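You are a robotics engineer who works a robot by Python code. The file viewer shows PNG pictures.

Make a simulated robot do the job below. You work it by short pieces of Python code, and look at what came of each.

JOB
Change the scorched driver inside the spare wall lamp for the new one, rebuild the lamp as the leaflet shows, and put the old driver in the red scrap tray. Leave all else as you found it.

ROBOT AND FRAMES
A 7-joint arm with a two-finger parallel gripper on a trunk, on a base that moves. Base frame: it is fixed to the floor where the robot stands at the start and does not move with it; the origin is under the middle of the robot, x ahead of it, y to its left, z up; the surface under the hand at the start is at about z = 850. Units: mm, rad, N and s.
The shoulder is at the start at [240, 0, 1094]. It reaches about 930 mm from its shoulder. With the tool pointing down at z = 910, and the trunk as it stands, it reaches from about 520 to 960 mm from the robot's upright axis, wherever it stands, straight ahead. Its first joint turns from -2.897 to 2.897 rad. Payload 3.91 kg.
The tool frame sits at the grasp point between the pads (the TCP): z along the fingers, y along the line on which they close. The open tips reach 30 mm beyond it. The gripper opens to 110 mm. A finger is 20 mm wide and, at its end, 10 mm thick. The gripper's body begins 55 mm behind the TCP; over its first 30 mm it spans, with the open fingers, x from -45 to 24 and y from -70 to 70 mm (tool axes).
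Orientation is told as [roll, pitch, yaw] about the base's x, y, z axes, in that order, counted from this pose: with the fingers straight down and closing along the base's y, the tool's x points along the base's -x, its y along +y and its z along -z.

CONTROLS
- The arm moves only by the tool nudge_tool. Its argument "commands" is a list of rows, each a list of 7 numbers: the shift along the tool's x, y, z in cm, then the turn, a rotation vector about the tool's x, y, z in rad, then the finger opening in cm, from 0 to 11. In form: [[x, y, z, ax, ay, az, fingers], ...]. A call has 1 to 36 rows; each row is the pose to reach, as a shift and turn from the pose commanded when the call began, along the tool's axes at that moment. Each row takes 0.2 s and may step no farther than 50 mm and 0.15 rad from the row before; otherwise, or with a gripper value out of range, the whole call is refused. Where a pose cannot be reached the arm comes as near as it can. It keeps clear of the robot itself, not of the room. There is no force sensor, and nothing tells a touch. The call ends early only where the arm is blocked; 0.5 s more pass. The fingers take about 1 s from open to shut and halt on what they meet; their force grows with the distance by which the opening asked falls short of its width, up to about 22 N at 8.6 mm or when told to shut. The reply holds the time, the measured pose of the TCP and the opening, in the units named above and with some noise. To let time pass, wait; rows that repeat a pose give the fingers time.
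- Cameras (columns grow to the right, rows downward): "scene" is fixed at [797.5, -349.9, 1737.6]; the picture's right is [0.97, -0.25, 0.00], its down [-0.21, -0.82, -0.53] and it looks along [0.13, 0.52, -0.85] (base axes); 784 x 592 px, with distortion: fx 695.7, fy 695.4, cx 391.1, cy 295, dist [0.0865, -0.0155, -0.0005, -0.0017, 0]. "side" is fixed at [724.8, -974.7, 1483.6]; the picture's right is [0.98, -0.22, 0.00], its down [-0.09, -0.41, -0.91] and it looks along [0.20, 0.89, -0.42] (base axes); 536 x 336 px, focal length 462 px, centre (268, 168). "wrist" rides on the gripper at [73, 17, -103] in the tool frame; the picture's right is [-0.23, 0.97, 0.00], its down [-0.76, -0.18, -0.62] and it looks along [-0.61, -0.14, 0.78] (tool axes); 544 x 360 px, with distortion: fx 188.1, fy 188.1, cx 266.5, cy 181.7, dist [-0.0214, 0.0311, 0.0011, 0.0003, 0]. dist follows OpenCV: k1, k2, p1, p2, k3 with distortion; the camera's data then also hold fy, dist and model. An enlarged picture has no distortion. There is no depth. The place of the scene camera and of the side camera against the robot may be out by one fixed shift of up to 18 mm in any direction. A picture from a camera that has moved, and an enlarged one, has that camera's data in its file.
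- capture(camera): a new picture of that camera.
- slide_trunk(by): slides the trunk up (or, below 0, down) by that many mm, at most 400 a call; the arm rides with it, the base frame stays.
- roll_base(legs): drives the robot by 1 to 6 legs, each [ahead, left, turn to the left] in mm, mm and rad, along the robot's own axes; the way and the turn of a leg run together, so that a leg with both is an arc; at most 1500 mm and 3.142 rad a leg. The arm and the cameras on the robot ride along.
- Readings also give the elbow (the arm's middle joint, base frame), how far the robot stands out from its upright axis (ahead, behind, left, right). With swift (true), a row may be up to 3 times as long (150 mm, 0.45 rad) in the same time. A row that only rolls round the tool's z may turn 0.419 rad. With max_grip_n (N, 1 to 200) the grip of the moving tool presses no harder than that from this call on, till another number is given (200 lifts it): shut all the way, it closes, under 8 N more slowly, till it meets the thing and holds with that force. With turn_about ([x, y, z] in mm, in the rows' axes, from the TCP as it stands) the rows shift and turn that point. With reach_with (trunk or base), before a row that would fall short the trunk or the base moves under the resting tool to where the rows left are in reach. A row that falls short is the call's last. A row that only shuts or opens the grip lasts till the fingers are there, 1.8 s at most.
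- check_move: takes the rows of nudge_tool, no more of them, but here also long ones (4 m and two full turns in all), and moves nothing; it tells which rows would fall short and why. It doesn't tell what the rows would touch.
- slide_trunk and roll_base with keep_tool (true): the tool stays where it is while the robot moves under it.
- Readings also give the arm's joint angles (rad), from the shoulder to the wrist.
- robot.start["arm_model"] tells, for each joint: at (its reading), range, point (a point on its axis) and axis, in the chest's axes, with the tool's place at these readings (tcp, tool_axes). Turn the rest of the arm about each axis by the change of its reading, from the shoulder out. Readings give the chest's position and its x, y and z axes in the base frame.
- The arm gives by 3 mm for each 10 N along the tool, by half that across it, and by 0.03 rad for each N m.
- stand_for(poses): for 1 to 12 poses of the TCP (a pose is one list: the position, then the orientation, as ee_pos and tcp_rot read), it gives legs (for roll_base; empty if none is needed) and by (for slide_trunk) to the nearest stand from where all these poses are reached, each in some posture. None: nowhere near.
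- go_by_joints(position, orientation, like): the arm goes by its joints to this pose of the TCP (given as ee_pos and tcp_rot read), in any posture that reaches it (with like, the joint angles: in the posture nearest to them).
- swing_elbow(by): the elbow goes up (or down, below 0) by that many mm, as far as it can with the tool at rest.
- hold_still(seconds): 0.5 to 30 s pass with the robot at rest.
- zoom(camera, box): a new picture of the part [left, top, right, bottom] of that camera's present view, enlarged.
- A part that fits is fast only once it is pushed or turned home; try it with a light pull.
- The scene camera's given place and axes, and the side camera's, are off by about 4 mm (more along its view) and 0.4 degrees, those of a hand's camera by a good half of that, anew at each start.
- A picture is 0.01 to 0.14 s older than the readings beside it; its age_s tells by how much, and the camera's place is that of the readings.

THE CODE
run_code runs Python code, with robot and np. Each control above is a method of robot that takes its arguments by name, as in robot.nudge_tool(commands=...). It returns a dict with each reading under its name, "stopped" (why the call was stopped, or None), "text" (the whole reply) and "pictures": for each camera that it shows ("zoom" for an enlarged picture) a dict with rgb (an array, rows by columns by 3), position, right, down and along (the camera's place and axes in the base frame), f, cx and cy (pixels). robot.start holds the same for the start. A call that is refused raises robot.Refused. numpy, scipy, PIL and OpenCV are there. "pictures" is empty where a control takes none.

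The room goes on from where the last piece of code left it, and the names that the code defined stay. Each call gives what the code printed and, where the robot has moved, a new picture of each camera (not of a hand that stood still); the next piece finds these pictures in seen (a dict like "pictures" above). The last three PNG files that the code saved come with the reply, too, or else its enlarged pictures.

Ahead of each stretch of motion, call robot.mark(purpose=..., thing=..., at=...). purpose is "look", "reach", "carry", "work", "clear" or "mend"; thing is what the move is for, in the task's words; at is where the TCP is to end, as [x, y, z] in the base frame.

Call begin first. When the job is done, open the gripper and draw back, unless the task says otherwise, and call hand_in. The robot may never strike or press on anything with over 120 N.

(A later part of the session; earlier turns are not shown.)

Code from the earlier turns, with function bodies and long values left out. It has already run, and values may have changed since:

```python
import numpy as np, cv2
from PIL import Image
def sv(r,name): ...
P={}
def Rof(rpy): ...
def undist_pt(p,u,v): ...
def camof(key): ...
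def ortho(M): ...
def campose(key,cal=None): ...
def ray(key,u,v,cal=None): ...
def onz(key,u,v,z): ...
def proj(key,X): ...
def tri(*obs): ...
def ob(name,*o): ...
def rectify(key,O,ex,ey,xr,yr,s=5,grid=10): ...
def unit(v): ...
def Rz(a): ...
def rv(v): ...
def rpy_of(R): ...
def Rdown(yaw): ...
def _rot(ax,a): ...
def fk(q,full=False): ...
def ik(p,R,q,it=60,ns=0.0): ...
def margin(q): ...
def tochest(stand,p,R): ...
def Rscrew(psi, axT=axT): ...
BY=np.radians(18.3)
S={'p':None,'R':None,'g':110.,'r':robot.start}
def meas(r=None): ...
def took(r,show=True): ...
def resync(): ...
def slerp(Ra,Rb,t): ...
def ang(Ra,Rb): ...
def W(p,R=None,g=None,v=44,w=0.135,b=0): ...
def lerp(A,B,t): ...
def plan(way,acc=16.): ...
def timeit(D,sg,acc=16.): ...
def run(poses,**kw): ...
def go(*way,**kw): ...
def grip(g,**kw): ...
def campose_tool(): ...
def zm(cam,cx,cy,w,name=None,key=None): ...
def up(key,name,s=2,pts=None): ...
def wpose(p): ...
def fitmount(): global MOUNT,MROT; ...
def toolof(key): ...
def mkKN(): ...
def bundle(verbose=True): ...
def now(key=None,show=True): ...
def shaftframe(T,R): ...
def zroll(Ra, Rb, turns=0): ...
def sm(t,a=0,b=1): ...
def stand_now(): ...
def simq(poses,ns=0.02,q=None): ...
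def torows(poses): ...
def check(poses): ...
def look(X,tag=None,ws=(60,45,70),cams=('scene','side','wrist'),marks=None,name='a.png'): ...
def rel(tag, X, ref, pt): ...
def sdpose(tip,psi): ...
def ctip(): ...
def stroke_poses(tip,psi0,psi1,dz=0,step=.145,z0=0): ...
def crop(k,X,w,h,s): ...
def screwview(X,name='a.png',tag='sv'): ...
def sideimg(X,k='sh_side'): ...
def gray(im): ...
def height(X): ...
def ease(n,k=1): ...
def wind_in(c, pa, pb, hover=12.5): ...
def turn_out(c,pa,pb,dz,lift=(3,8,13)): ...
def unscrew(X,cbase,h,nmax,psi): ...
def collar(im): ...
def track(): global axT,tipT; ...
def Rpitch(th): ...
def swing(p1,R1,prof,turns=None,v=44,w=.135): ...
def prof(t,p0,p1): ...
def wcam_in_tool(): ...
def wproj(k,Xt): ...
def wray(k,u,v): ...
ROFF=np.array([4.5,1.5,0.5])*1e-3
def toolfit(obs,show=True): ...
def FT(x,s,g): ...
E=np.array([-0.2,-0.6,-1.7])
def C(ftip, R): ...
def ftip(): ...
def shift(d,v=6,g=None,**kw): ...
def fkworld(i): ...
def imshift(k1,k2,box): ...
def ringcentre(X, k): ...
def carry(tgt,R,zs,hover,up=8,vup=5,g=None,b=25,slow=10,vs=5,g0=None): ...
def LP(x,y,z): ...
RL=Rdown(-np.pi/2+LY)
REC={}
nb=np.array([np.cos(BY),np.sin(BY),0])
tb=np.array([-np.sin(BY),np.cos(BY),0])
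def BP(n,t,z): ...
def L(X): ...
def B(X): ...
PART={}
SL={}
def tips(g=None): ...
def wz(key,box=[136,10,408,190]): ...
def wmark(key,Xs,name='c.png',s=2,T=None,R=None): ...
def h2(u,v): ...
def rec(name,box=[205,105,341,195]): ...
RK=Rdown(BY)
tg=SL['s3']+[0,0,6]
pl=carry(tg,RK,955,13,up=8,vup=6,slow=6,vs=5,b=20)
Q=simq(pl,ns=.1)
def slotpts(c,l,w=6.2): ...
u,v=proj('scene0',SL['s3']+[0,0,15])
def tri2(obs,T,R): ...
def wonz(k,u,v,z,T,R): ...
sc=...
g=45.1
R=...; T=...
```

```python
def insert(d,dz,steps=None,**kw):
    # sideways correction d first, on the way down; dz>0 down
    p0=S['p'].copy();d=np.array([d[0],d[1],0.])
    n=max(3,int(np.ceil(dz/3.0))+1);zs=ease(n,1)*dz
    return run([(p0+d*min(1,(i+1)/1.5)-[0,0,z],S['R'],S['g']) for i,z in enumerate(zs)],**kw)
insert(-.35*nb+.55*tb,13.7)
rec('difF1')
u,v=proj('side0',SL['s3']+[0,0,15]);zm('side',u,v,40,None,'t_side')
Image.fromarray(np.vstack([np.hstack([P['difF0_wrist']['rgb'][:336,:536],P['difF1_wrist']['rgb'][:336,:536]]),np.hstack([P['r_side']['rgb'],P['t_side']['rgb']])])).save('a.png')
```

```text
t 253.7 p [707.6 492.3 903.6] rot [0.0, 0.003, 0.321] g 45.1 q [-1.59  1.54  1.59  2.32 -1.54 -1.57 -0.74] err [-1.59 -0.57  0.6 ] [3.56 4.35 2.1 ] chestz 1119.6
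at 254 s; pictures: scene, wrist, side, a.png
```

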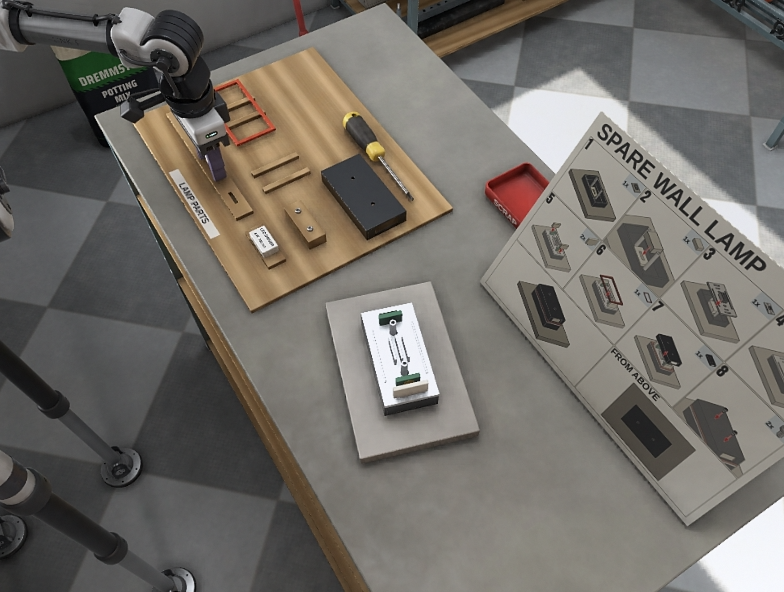

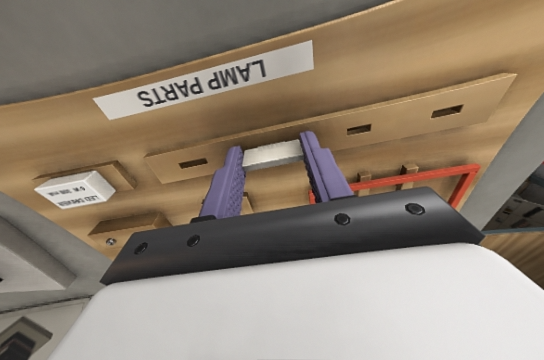

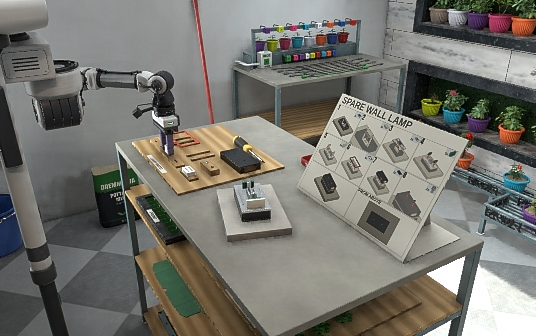

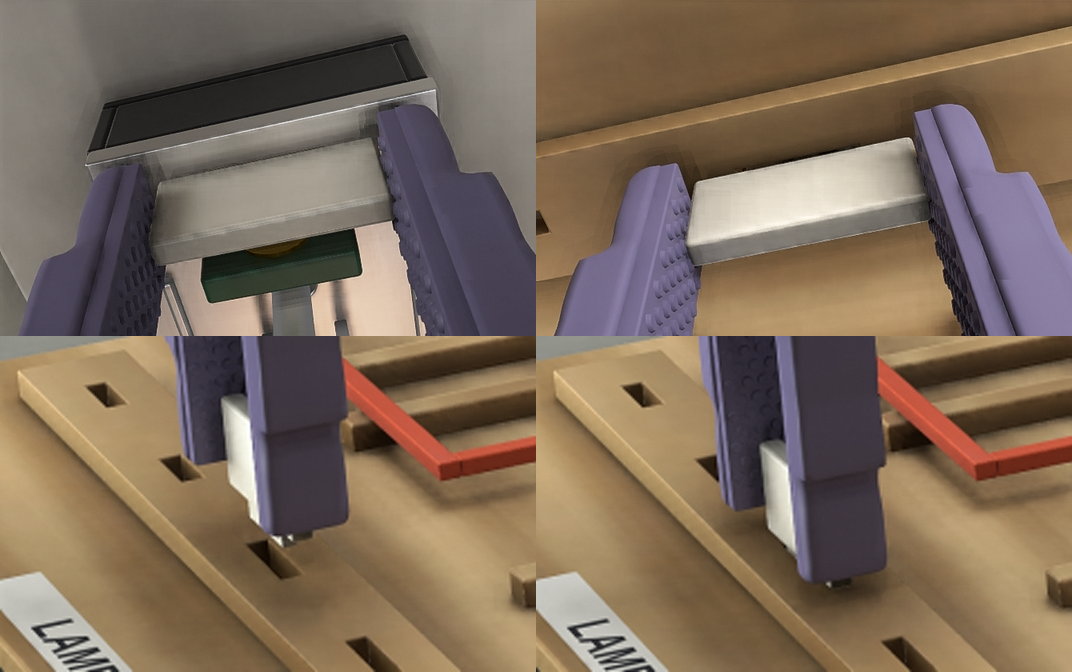

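```python
def fetch(name,thing,tg,R,g,zs=948,up=18):
    robot.mark(purpose='reach',thing=thing,at=C(tg,R)[0].tolist())
    pl=carry(tg,R,zs,0,up=up,vup=16,slow=8,vs=5,b=16,g=g);run(pl)
robot.mark(purpose='clear',thing='far diffuser',at=(S['p']+[0,0,30]).tolist())
grip(54)
fetch('difN','near diffuser',LP(-.3,-62.2+1.0,908),RL,58)
wmark(wz('d_wrist',[205,105,341,195]),[PART['postN'],PART['difN'],PART['ledN']],s=1)
u,v=proj('side0',SL['s3']+[0,0,15]);zm('side',u,v,40,'b.png');
```

```text
t 254.5 p [708.6 492.7 901.5] rot [0.0, 0.003, 0.321] g 54.1 q [-1.59  1.54  1.6   2.32 -1.53 -1.57 -0.74] err [-0.59 -0.17 -1.5 ] [3.56 4.35 2.1 ] chestz 1119.5 
t 259.3 p [910.5  13.9 938.4] rot [0.002, -0.001, -1.582] g 57.9 q [-0.07  1.61  1.55  1.72 -1.61 -1.58  0.24] err [-1.1   1.64 -1.3 ] [ 3.47 -0.48  2.3 ] chestz 1121.8
at 259 s; pictures: scene, wrist, side, c.png, b.png
```

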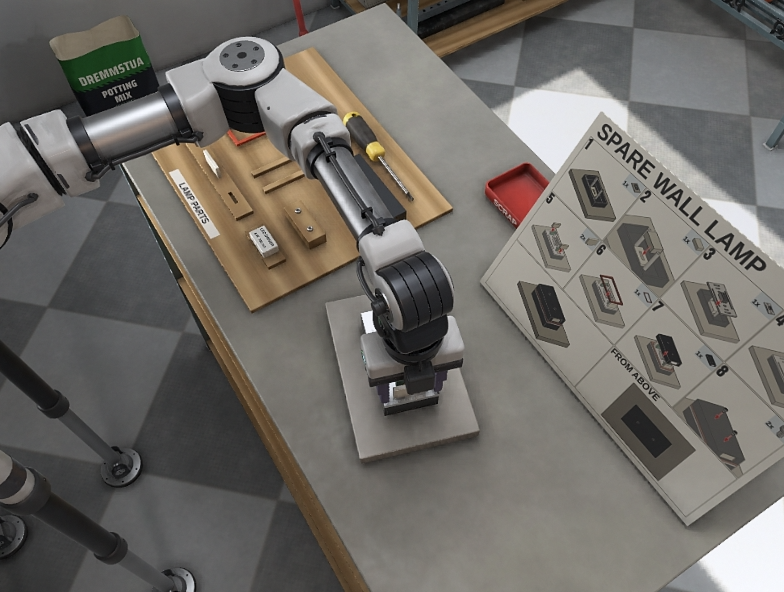

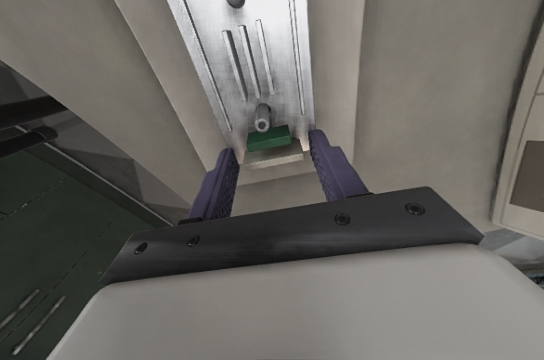

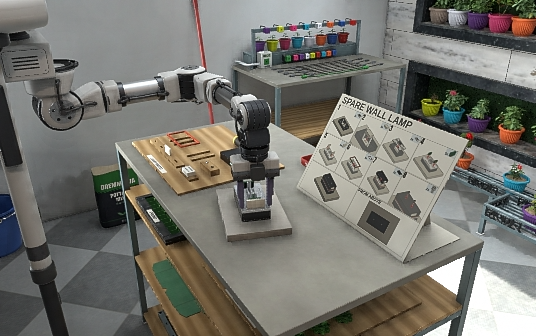

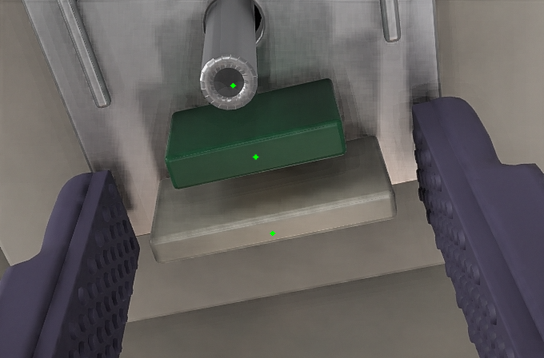

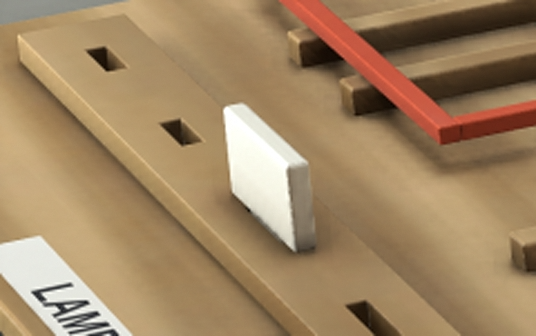

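```python
def take_to_rack(name,thing,slot,l,corr):
    grip(0);rec(name+'0')
    X=ftip();u,v=proj('side0',X);zm('side',u,v,50,None,name+'0_side')
    tg=SL[slot]+[0,0,6]+corr
    robot.mark(purpose='carry',thing=thing+' to the rack',at=C(tg,RK)[0].tolist())
    run(carry(tg,RK,955,10,up=8,vup=3,slow=6,vs=5,b=20))
    wmark(wz('r_wrist',[205,105,341,195]),slotpts(SL[slot],l,5.9),s=2)
    u,v=proj('side0',SL[slot]+[0,0,12]);zm('side',u,v,32,None,'r_side');up('r_side','b.png',2,tips()+slotpts(SL[slot],l,5.9))
corr=REC['difF1'][0]-C(SL['s3']+[0,0,6],RK)[0];print(corr)
take_to_rack('difN','near diffuser','s4',25.5,corr)
```

```text
[-0.5   0.41 -0.7 ]
t 260.5 p [910.5  13.9 938.5] rot [0.002, -0.001, -1.582] g 45.1 q [-0.07  1.61  1.55  1.72 -1.61 -1.58  0.24] err [-1.1   1.64 -1.2 ] [ 3.47 -0.48  2.3 ] chestz 1121.8 
t 265.7 p [730.  425.7 911.1] rot [-0.003, -0.003, 0.316] g 45.1 q [-1.43  1.57  1.59  2.4  -1.55 -1.55 -0.97] err [-0.97 -0.47 -1.9 ] [ 2.59 -2.29 -2.89] chestz 1122.8
at 266 s; pictures: scene, wrist, side, c.png, b.png
```

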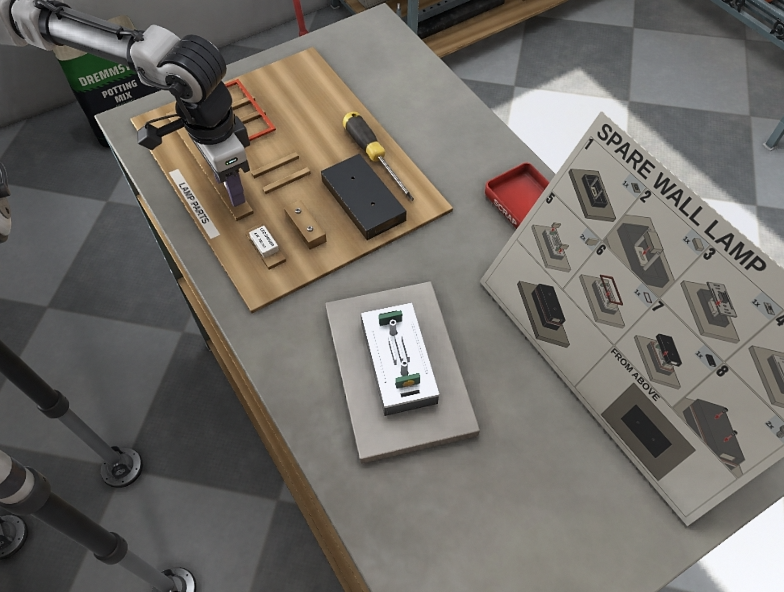

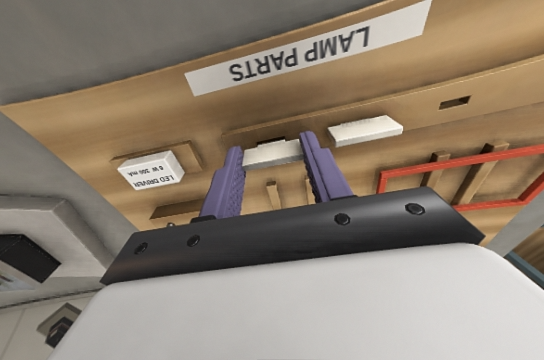

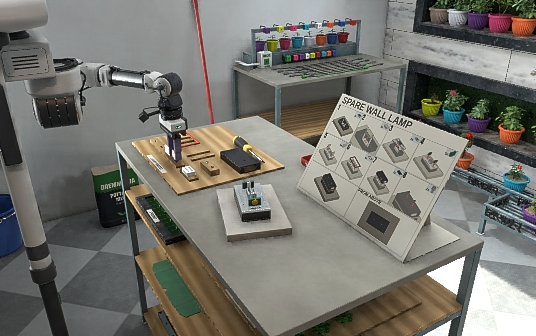

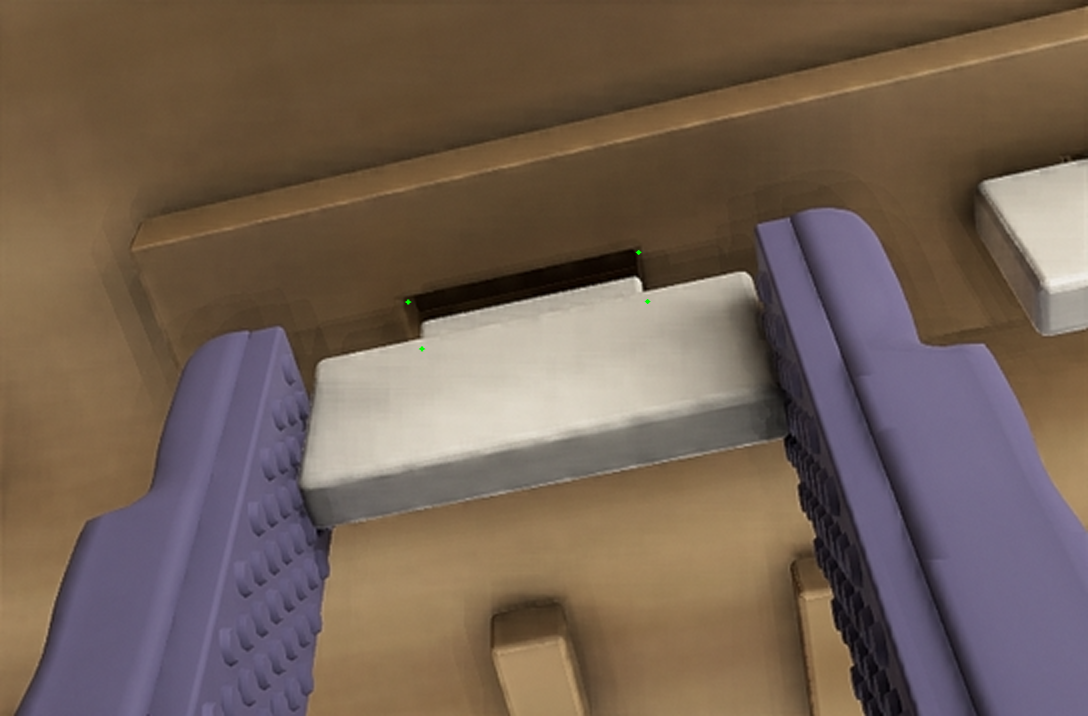

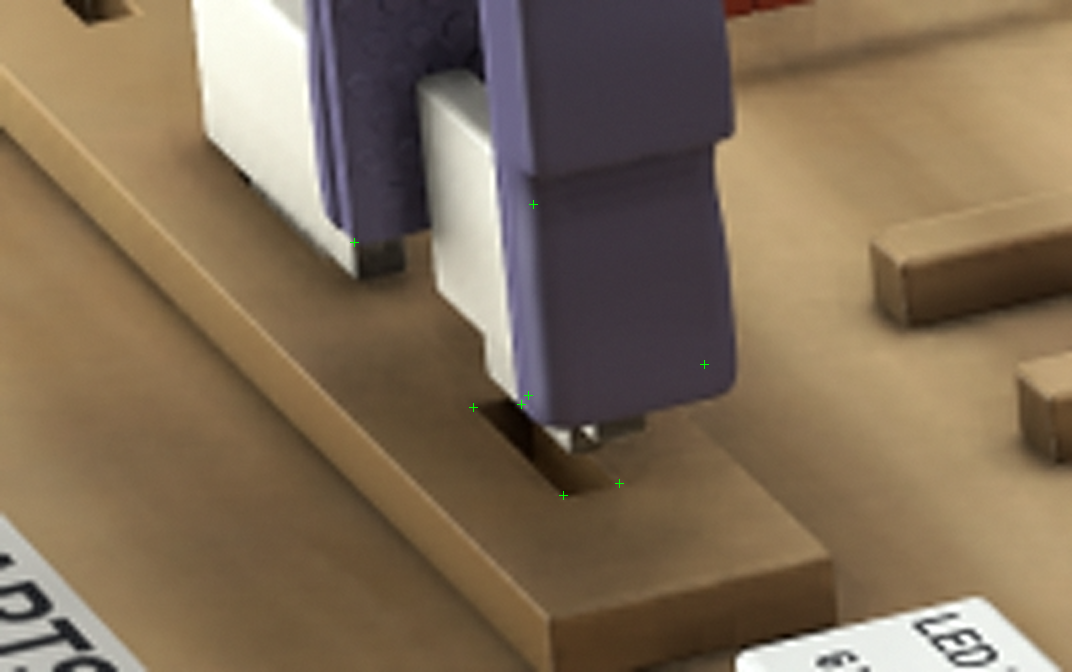

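```python
def rackfit(slot,l,wslot,wtab,stab,stip,th=4.0):
    g=S['r']['grip_width'];pts=slotpts(SL[slot],l,5.9)
    T,R=toolfit([('r_side',*h2(*stip),FT(1,1,g)),('r_wrist',*h2(*wslot[0]),pts[0]),('r_wrist',*h2(*wslot[1]),pts[1])])
    X=[tri2([('r_wrist',*h2(*a_)),('r_side',*h2(*b_))],T,R) for a_,b_ in zip(wtab,stab)]
    c=(X[0][0]+X[1][0])/2+nb*th/2;d=B(c)-B(SL[slot]);print('tab-slot',d,[x[1] for x in X],'len',np.linalg.norm(X[0][0]-X[1][0]),'in hand',R.T@(c-T));return d
d=rackfit('s4',25.5,[(407,298),(637,248)],[(421,321),(640,276)],[(572,453),(487,365)],(354,241))
if np.abs(d[:2]).max()<2:
    insert(-d[0]*nb-d[1]*tb,d[2]+5.7)
    rec('difN1')
    u,v=proj('side0',SL['s4']+[0,0,12]);zm('side',u,v,32,None,'t_side')
    Image.fromarray(np.hstack([P['difN1_wrist']['rgb'][:336,:536],P['t_side']['rgb']])).save('a.png')
```

```text
fit err [-0.05 -0.49 -1.45] [4.34 0.83 1.11] tip err [-0.07 -0.36 -1.45] res [ 0.2 -0.1 -0.   0.1  0.   0.1]
tab-slot [0.52 0.55 3.91] [[0.29, 0.29], [0.38, 0.38]] len 23.891599790017892 in hand [-0.67 -0.04 41.64]
t 266.8 p [728.2 425.4 903. ] rot [-0.003, -0.005, 0.318] g 45.1 q [-1.43  1.56  1.62  2.4  -1.53 -1.54 -0.98] err [-2.44 -0.08 -0.39] [ 3.22 -4.19 -0.89] chestz 1122.8
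at 267 s; pictures: scene, wrist, side, a.png
```

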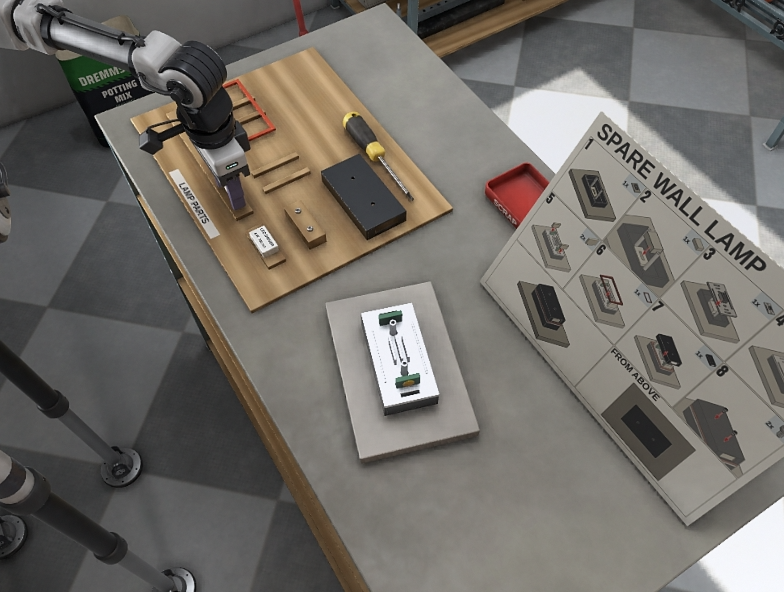

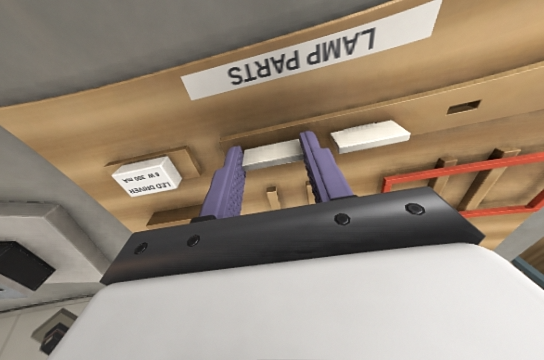

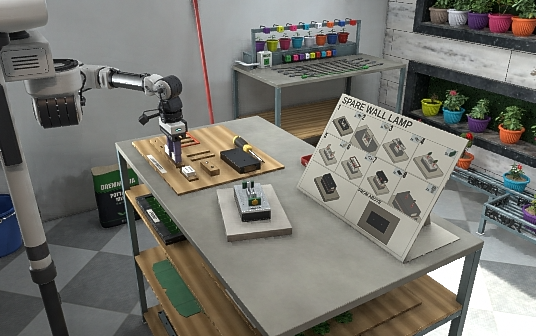

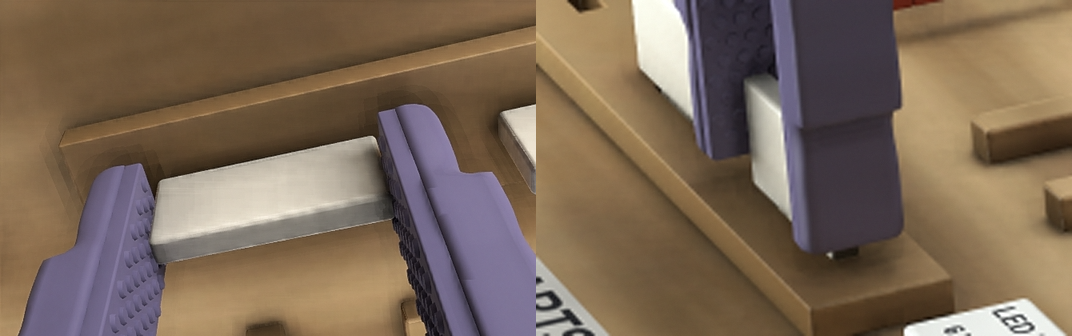

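```python
u,v=proj('scene0',LP(0,-50,908));zm('scene',u,v,85,'a.png','ledN_scene')
robot.mark(purpose='clear',thing='near diffuser',at=(S['p']+[0,0,30]).tolist())
grip(54)
fetch('ledF','far LED board',LP(-.3,48.46+1.0,908),RL,43)
wz('d_wrist',[205,105,341,195]);T,R=S['p']+E,rv(ROFF)@S['R']
print(wproj('d_wrist',R.T@(PART['ledF']-T)))
wmark('d_wrist',[PART['postF'],PART['ledF']],s=1)
```

```text
t 267.6 p [729.2 426.2 901.4] rot [-0.001, 0.002, 0.318] g 53.9 q [-1.43  1.56  1.62  2.4  -1.53 -1.54 -0.97] err [-1.44  0.72 -1.99] [ 2.93  3.08 -0.9 ] chestz 1122.7 
t 272.4 p [911.6 124.5 937.7] rot [-0.002, 0.0, -1.581] g 43.0 q [-0.35  1.59  1.52  1.88 -1.61 -1.61  0.36] err [-1.44  1.59 -2.  ] [4.52 3.51 3.29] chestz 1117.4 
[272.06 221.37]
at 272 s; pictures: scene, wrist, side, a.png, c.png
```

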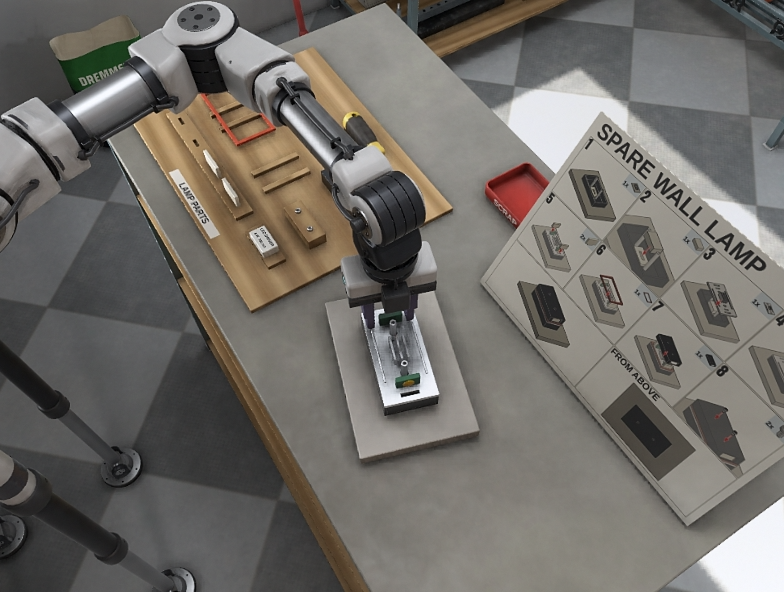

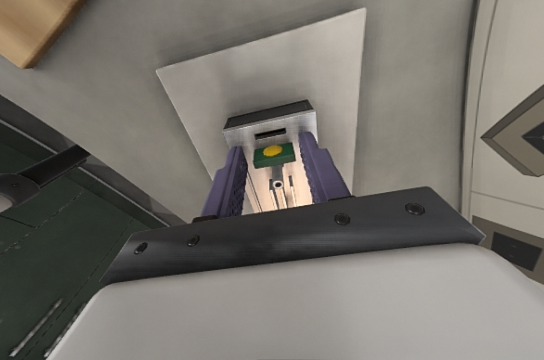

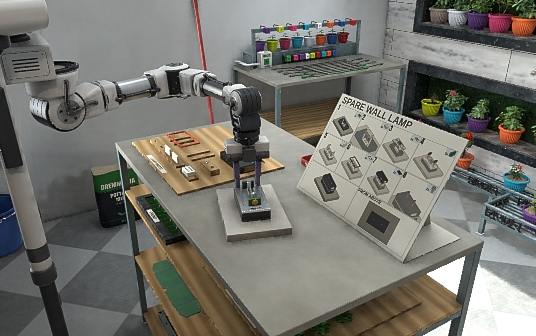

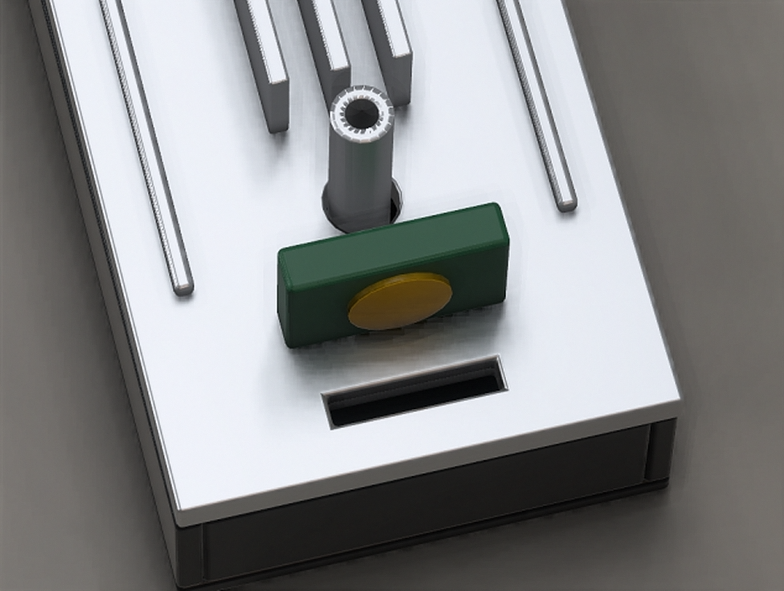

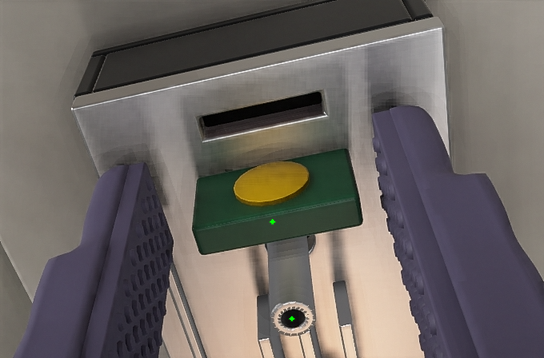

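```python
def take_to_rack(name,thing,slot,l,corr,pre=(0,0,0)):
    run([(S['p']+pre,S['R'],0.)]);rec(name+'0')
    X=ftip();u,v=proj('side0',X);zm('side',u,v,50,None,name+'0_side')
    tg=SL[slot]+[0,0,6]+corr
    robot.mark(purpose='carry',thing=thing+' to the rack',at=C(tg,RK)[0].tolist())
    run(carry(tg,RK,955,10,up=8,vup=3,slow=6,vs=5,b=20))
    wmark(wz('r_wrist',[205,105,341,195]),slotpts(SL[slot],l,5.9),s=2)
    u,v=proj('side0',SL[slot]+[0,0,12]);zm('side',u,v,32,None,'r_side');up('r_side','b.png',2,tips()+slotpts(SL[slot],l,5.9))
take_to_rack('ledF','far LED board','s2',18.2,np.array([-.6,0.2,-.5]),pre=(0.9,-0.5,0))
```

```text
t 273.2 p [912.5 123.2 937.1] rot [-0.002, 0.0, -1.581] g 30.8 q [-0.35  1.59  1.52  1.87 -1.61 -1.61  0.36] err [-1.44  0.79 -2.6 ] [4.52 3.51 3.29] chestz 1117.4 
t 278.3 p [685.7 558.3 913.6] rot [-0.001, -0.002, 0.319] g 30.8 q [-1.71  1.52  1.56  2.22 -1.54 -1.61 -0.52] err [-1.59 -1.18  0.4 ] [ 4.18 -0.71  0.11] chestz 1122.0
at 278 s; pictures: scene, wrist, side, c.png, b.png
```

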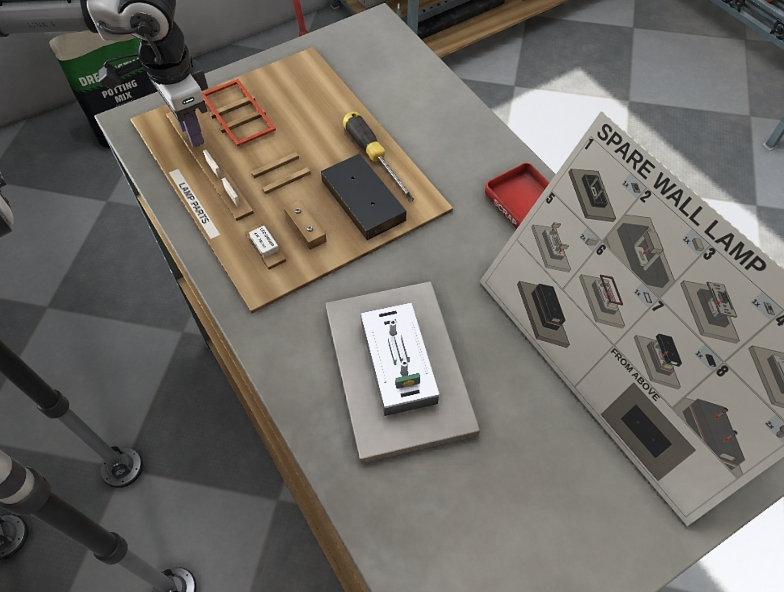

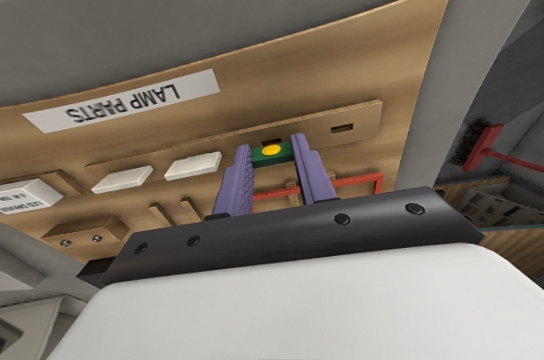

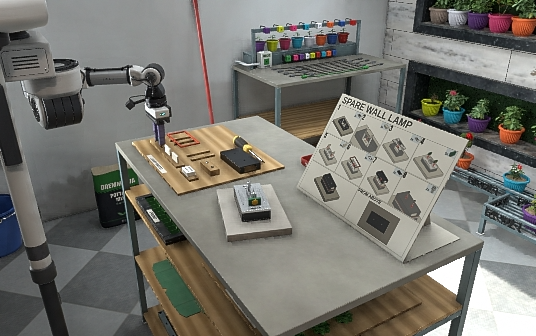

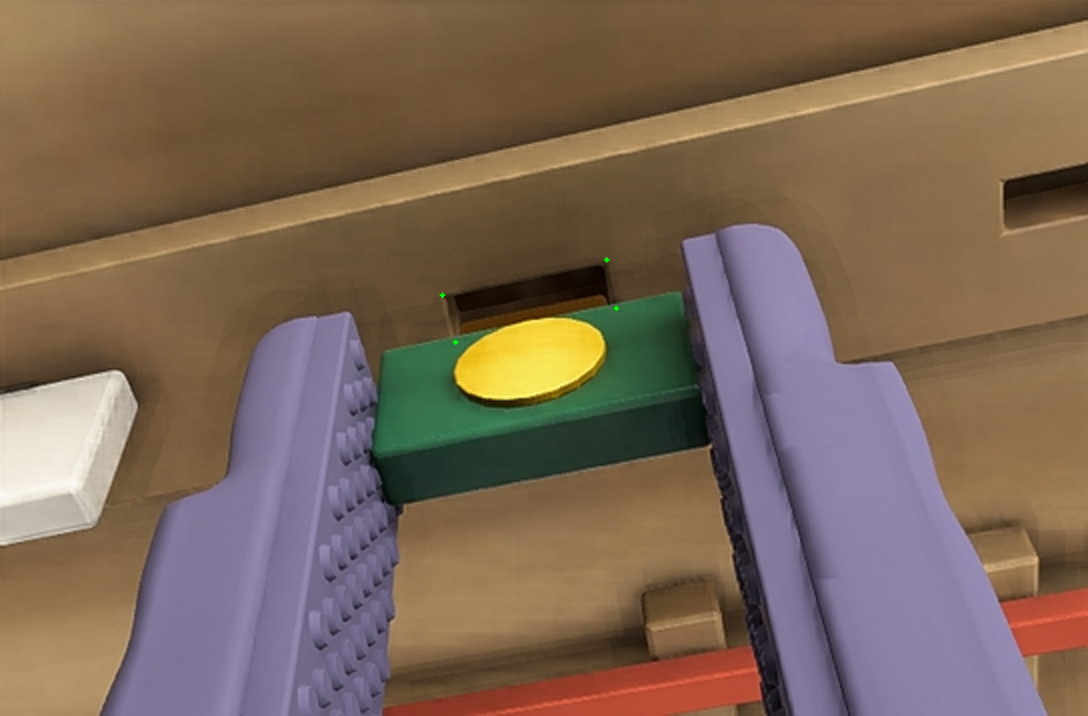

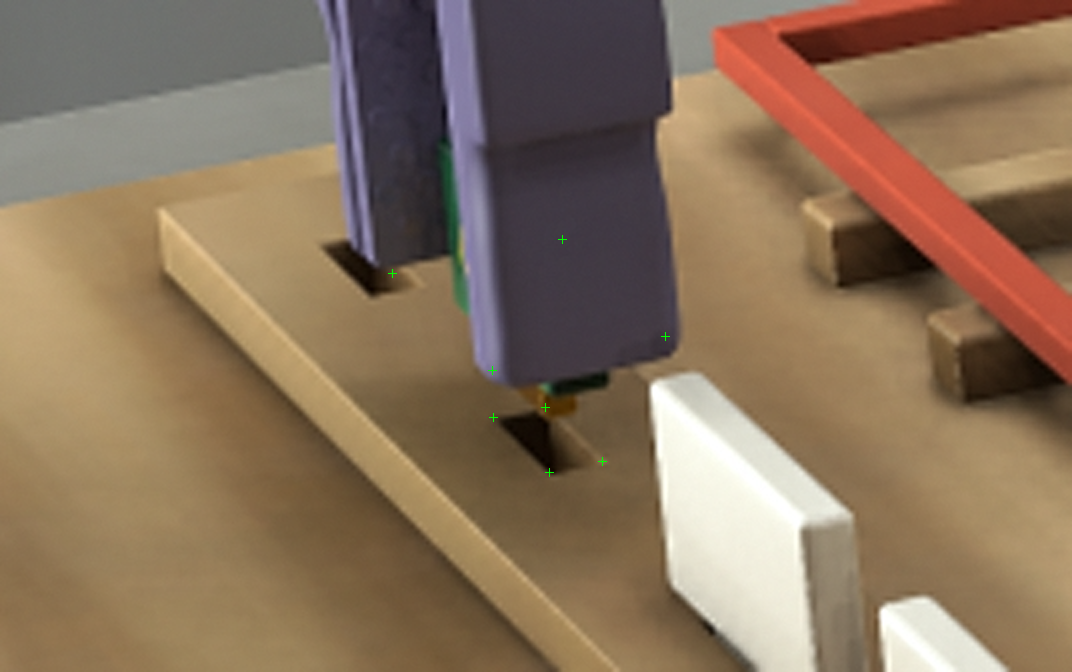

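```python
def rackfit(slot,l,wslot,wtab,snear,stip,th=4.0):
    g=S['r']['grip_width'];pts=slotpts(SL[slot],l,5.9)
    T,R=toolfit([('r_side',*h2(*stip),FT(1,1,g)),('r_wrist',*h2(*wslot[0]),pts[0]),('r_wrist',*h2(*wslot[1]),pts[1])])
    X0,e=tri2([('r_wrist',*h2(*wtab[0])),('r_side',*h2(*snear))],T,R)
    zt=(T+R@[0,0,41.6])[2];z=(X0[2]+zt)/2
    X=[wonz('r_wrist',*h2(*w),z,T,R) for w in wtab];Y=[wonz('r_wrist',*h2(*w),SL[slot][2],T,R) for w in wslot]
    d=B((X[0]+X[1])/2+nb*th/2)-B((Y[0]+Y[1])/2+nb*2.95)
    print('tab-slot',d,'tri',B(X0)-B(SL[slot]),e,'z by hand',zt-SL[slot][2],'len',np.linalg.norm(X[0]-X[1]),np.linalg.norm(Y[0]-Y[1]));return d
def put_in_rack(name,slot,d):
    assert np.abs(d[:2]).max()<2.2
    insert(-d[0]*nb-d[1]*tb,d[2]+5.7);rec(name+'1')
    u,v=proj('side0',SL[slot]+[0,0,12]);zm('side',u,v,32,None,'t_side')
    Image.fromarray(np.hstack([P[name+'1_wrist']['rgb'][:336,:536],P['t_side']['rgb']])).save('a.png')
d=rackfit('s2',18.2,[(442,296),(606,264)],[(460,324),(603,294)],(550,419),(380,267))
put_in_rack('ledF','s2',d)
```

```text
fit err [-1.16 -0.7  -0.77] [4.22 0.77 1.44] tip err [-1.18 -0.57 -0.77] res [ 0.2 -0.1  0.1  0.3 -0.  -0. ]
tab-slot [0.11 0.5  5.02] tri [-1.88 -7.29  5.21] [0.21, 0.21] z by hand 4.829566947010562 len 15.624377158467997 18.240146364272
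t 279.6 p [686.4 559.5 902.6] rot [-0.001, -0.002, 0.319] g 30.8 q [-1.71  1.5   1.58  2.22 -1.51 -1.6  -0.52] err [-0.94  0.53  0.12] [ 4.18 -0.71  0.11] chestz 1122.0
at 280 s; pictures: scene, wrist, side, a.png
```

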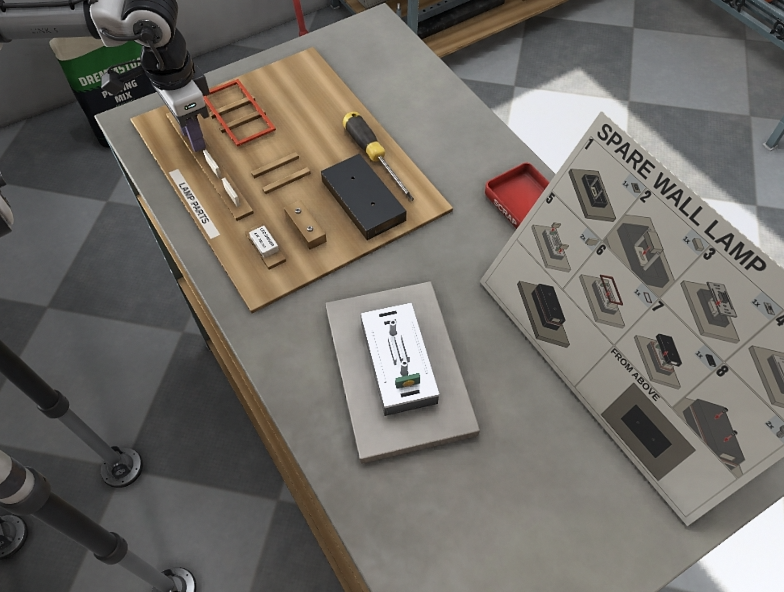

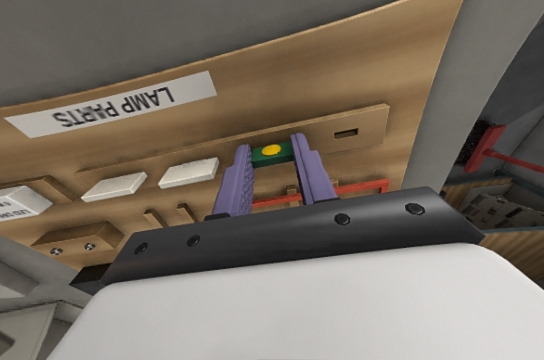

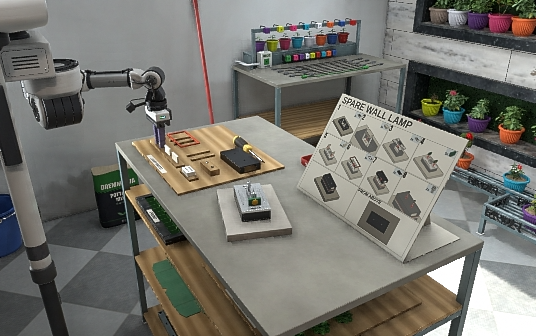

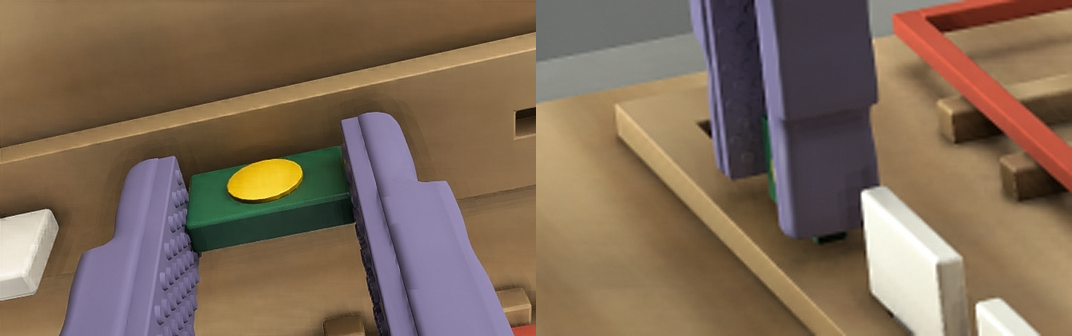

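```python
u,v=proj('scene0',LP(0,-50,908));zm('scene',u,v,85,None,'ledN2_scene')
sh,sc_=imshift('ledN_scene','ledN2_scene',(270,195,520,350));print(sh,sc_)
c=onz('ledN2_scene',393+sh[0],246+sh[1],921.3);print(L(c))
robot.mark(purpose='clear',thing='far LED board',at=(S['p']+[0,0,30]).tolist())
grip(42)
fetch('ledN','near LED board',np.array([c[0]-.1,c[1]+.6,908]),RL,42)
take_to_rack('ledN','near LED board','s1',18.2,np.array([-.4,-0.2,-.8]))
Image.fromarray(P['ledN0_wrist']['rgb']).save('a.png')
```

```text
[-0.34  0.19] 1.0
[  0.15 -48.62 921.3 ]
t 280.4 p [686.3 559.5 902.6] rot [-0.001, -0.002, 0.319] g 41.7 q [-1.71  1.5   1.58  2.22 -1.51 -1.6  -0.52] err [-1.04  0.53  0.12] [ 4.18 -0.71  0.11] chestz 1122.0 
t 285.1 p [910.2  25.  936.9] rot [0.0, 0.003, -1.581] g 41.7 q [-0.09  1.59  1.54  1.74 -1.6  -1.6   0.24] err [-1.92 -0.44 -2.8 ] [7.5  1.47 3.3 ] chestz 1121.7 
t 286.1 p [909.9  24.9 937.5] rot [0.002, 0.003, -1.581] g 31.1 q [-0.1   1.59  1.54  1.74 -1.6  -1.6   0.24] err [-2.22 -0.54 -2.2 ] [ 7.47 -0.53  3.3 ] chestz 1121.7 
t 291.4 p [667.5 616.5 912.4] rot [-0.002, -0.003, 0.323] g 31.1 q [-1.76  1.5   1.54  2.09 -1.52 -1.63 -0.34] err [-1.6  0.4 -0.5] [ 3.55 -1.97  4.11] chestz 1121.9
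at 291 s; pictures: scene, wrist, side, c.png, b.png, a.png
```

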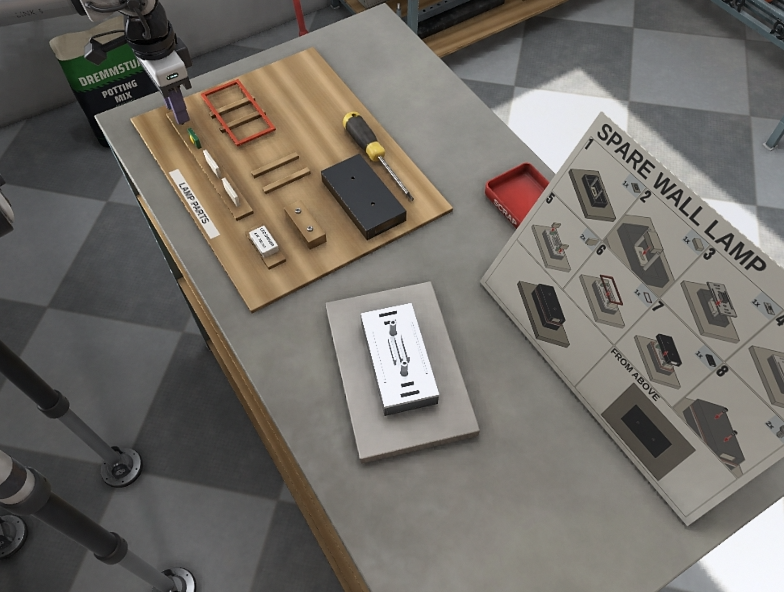

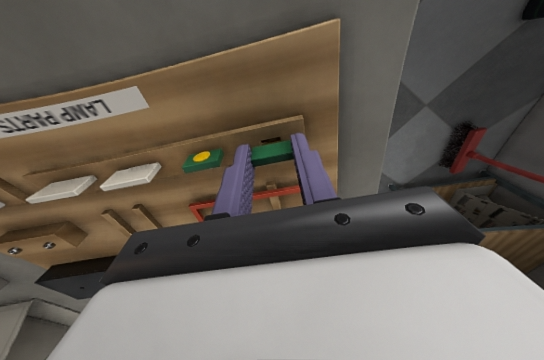

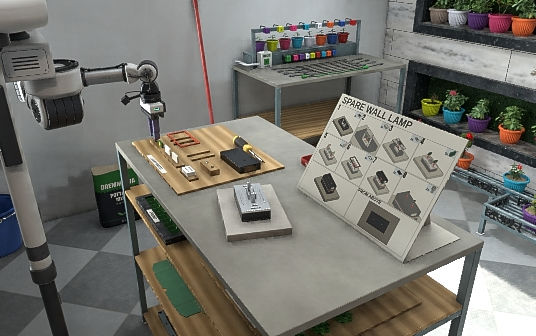

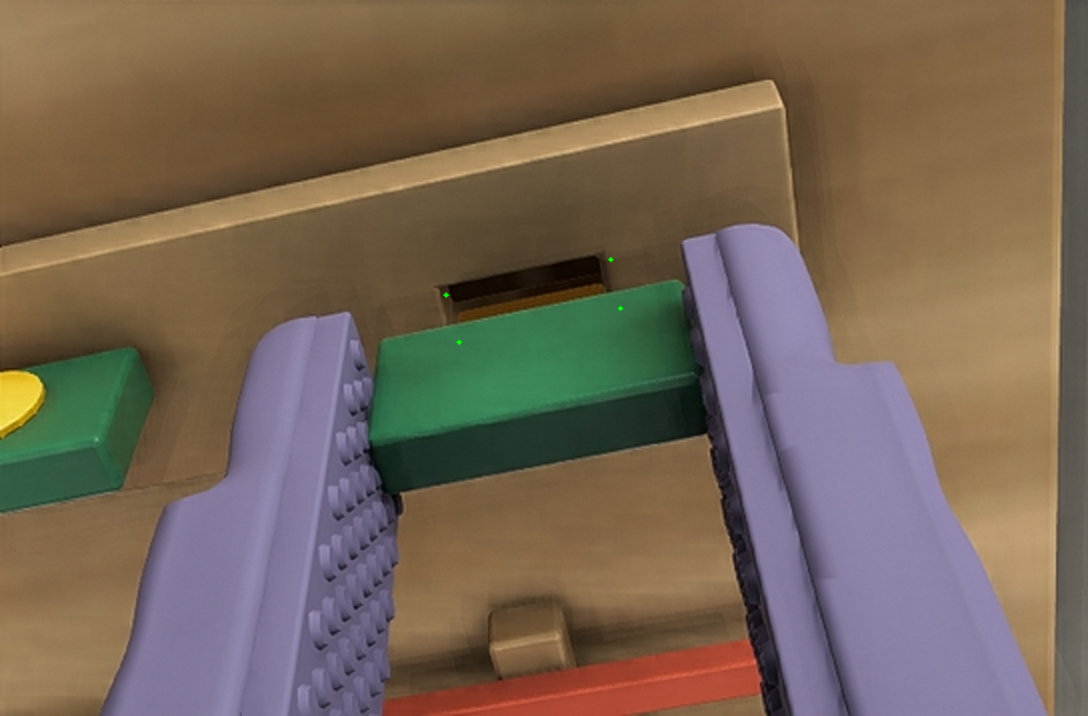

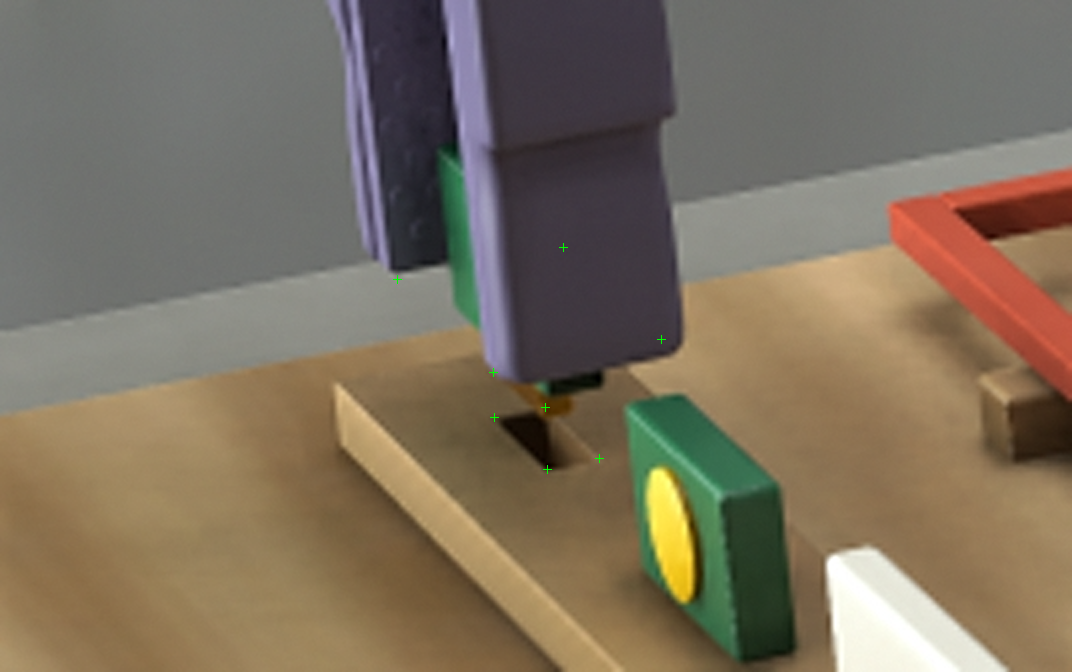

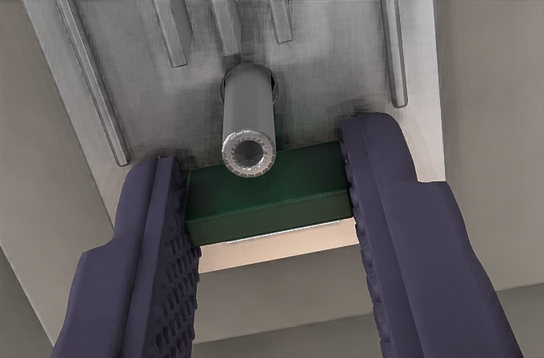

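```python
d=rackfit('s1',18.2,[(433,287),(602,252)],[(458,312),(601,282)],(545,416),(392,272))
put_in_rack('ledN','s1',d)
u,v=proj('scene0',LP(0,0,905));zm('scene',u,v,160,'b.png','plate_scene')
u,v=proj('side0',LP(0,0,900));zm('side',u,v,75,None,'plate_side');
```

```text
fit err [-0.21  0.52 -0.94] [ 4.28 -0.26  2.08] tip err [-0.2   0.65 -0.94] res [ 0.5 -0.3  0.3  0.3 -0.2  0.3]
tab-slot [0.18 1.   4.75] tri [-2.08 -6.7   5.14] [0.24, 0.24] z by hand 4.363952547452868 len 15.516540810965456 18.703345426736693
t 292.6 p [669.7 616.9 902.1] rot [-0.002, -0.003, 0.323] g 31.1 q [-1.76  1.48  1.56  2.09 -1.5  -1.62 -0.34] err [ 0.45  1.81 -0.35] [ 3.55 -1.97  4.11] chestz 1121.9
at 293 s; pictures: scene, wrist, side, a.png, b.png
```

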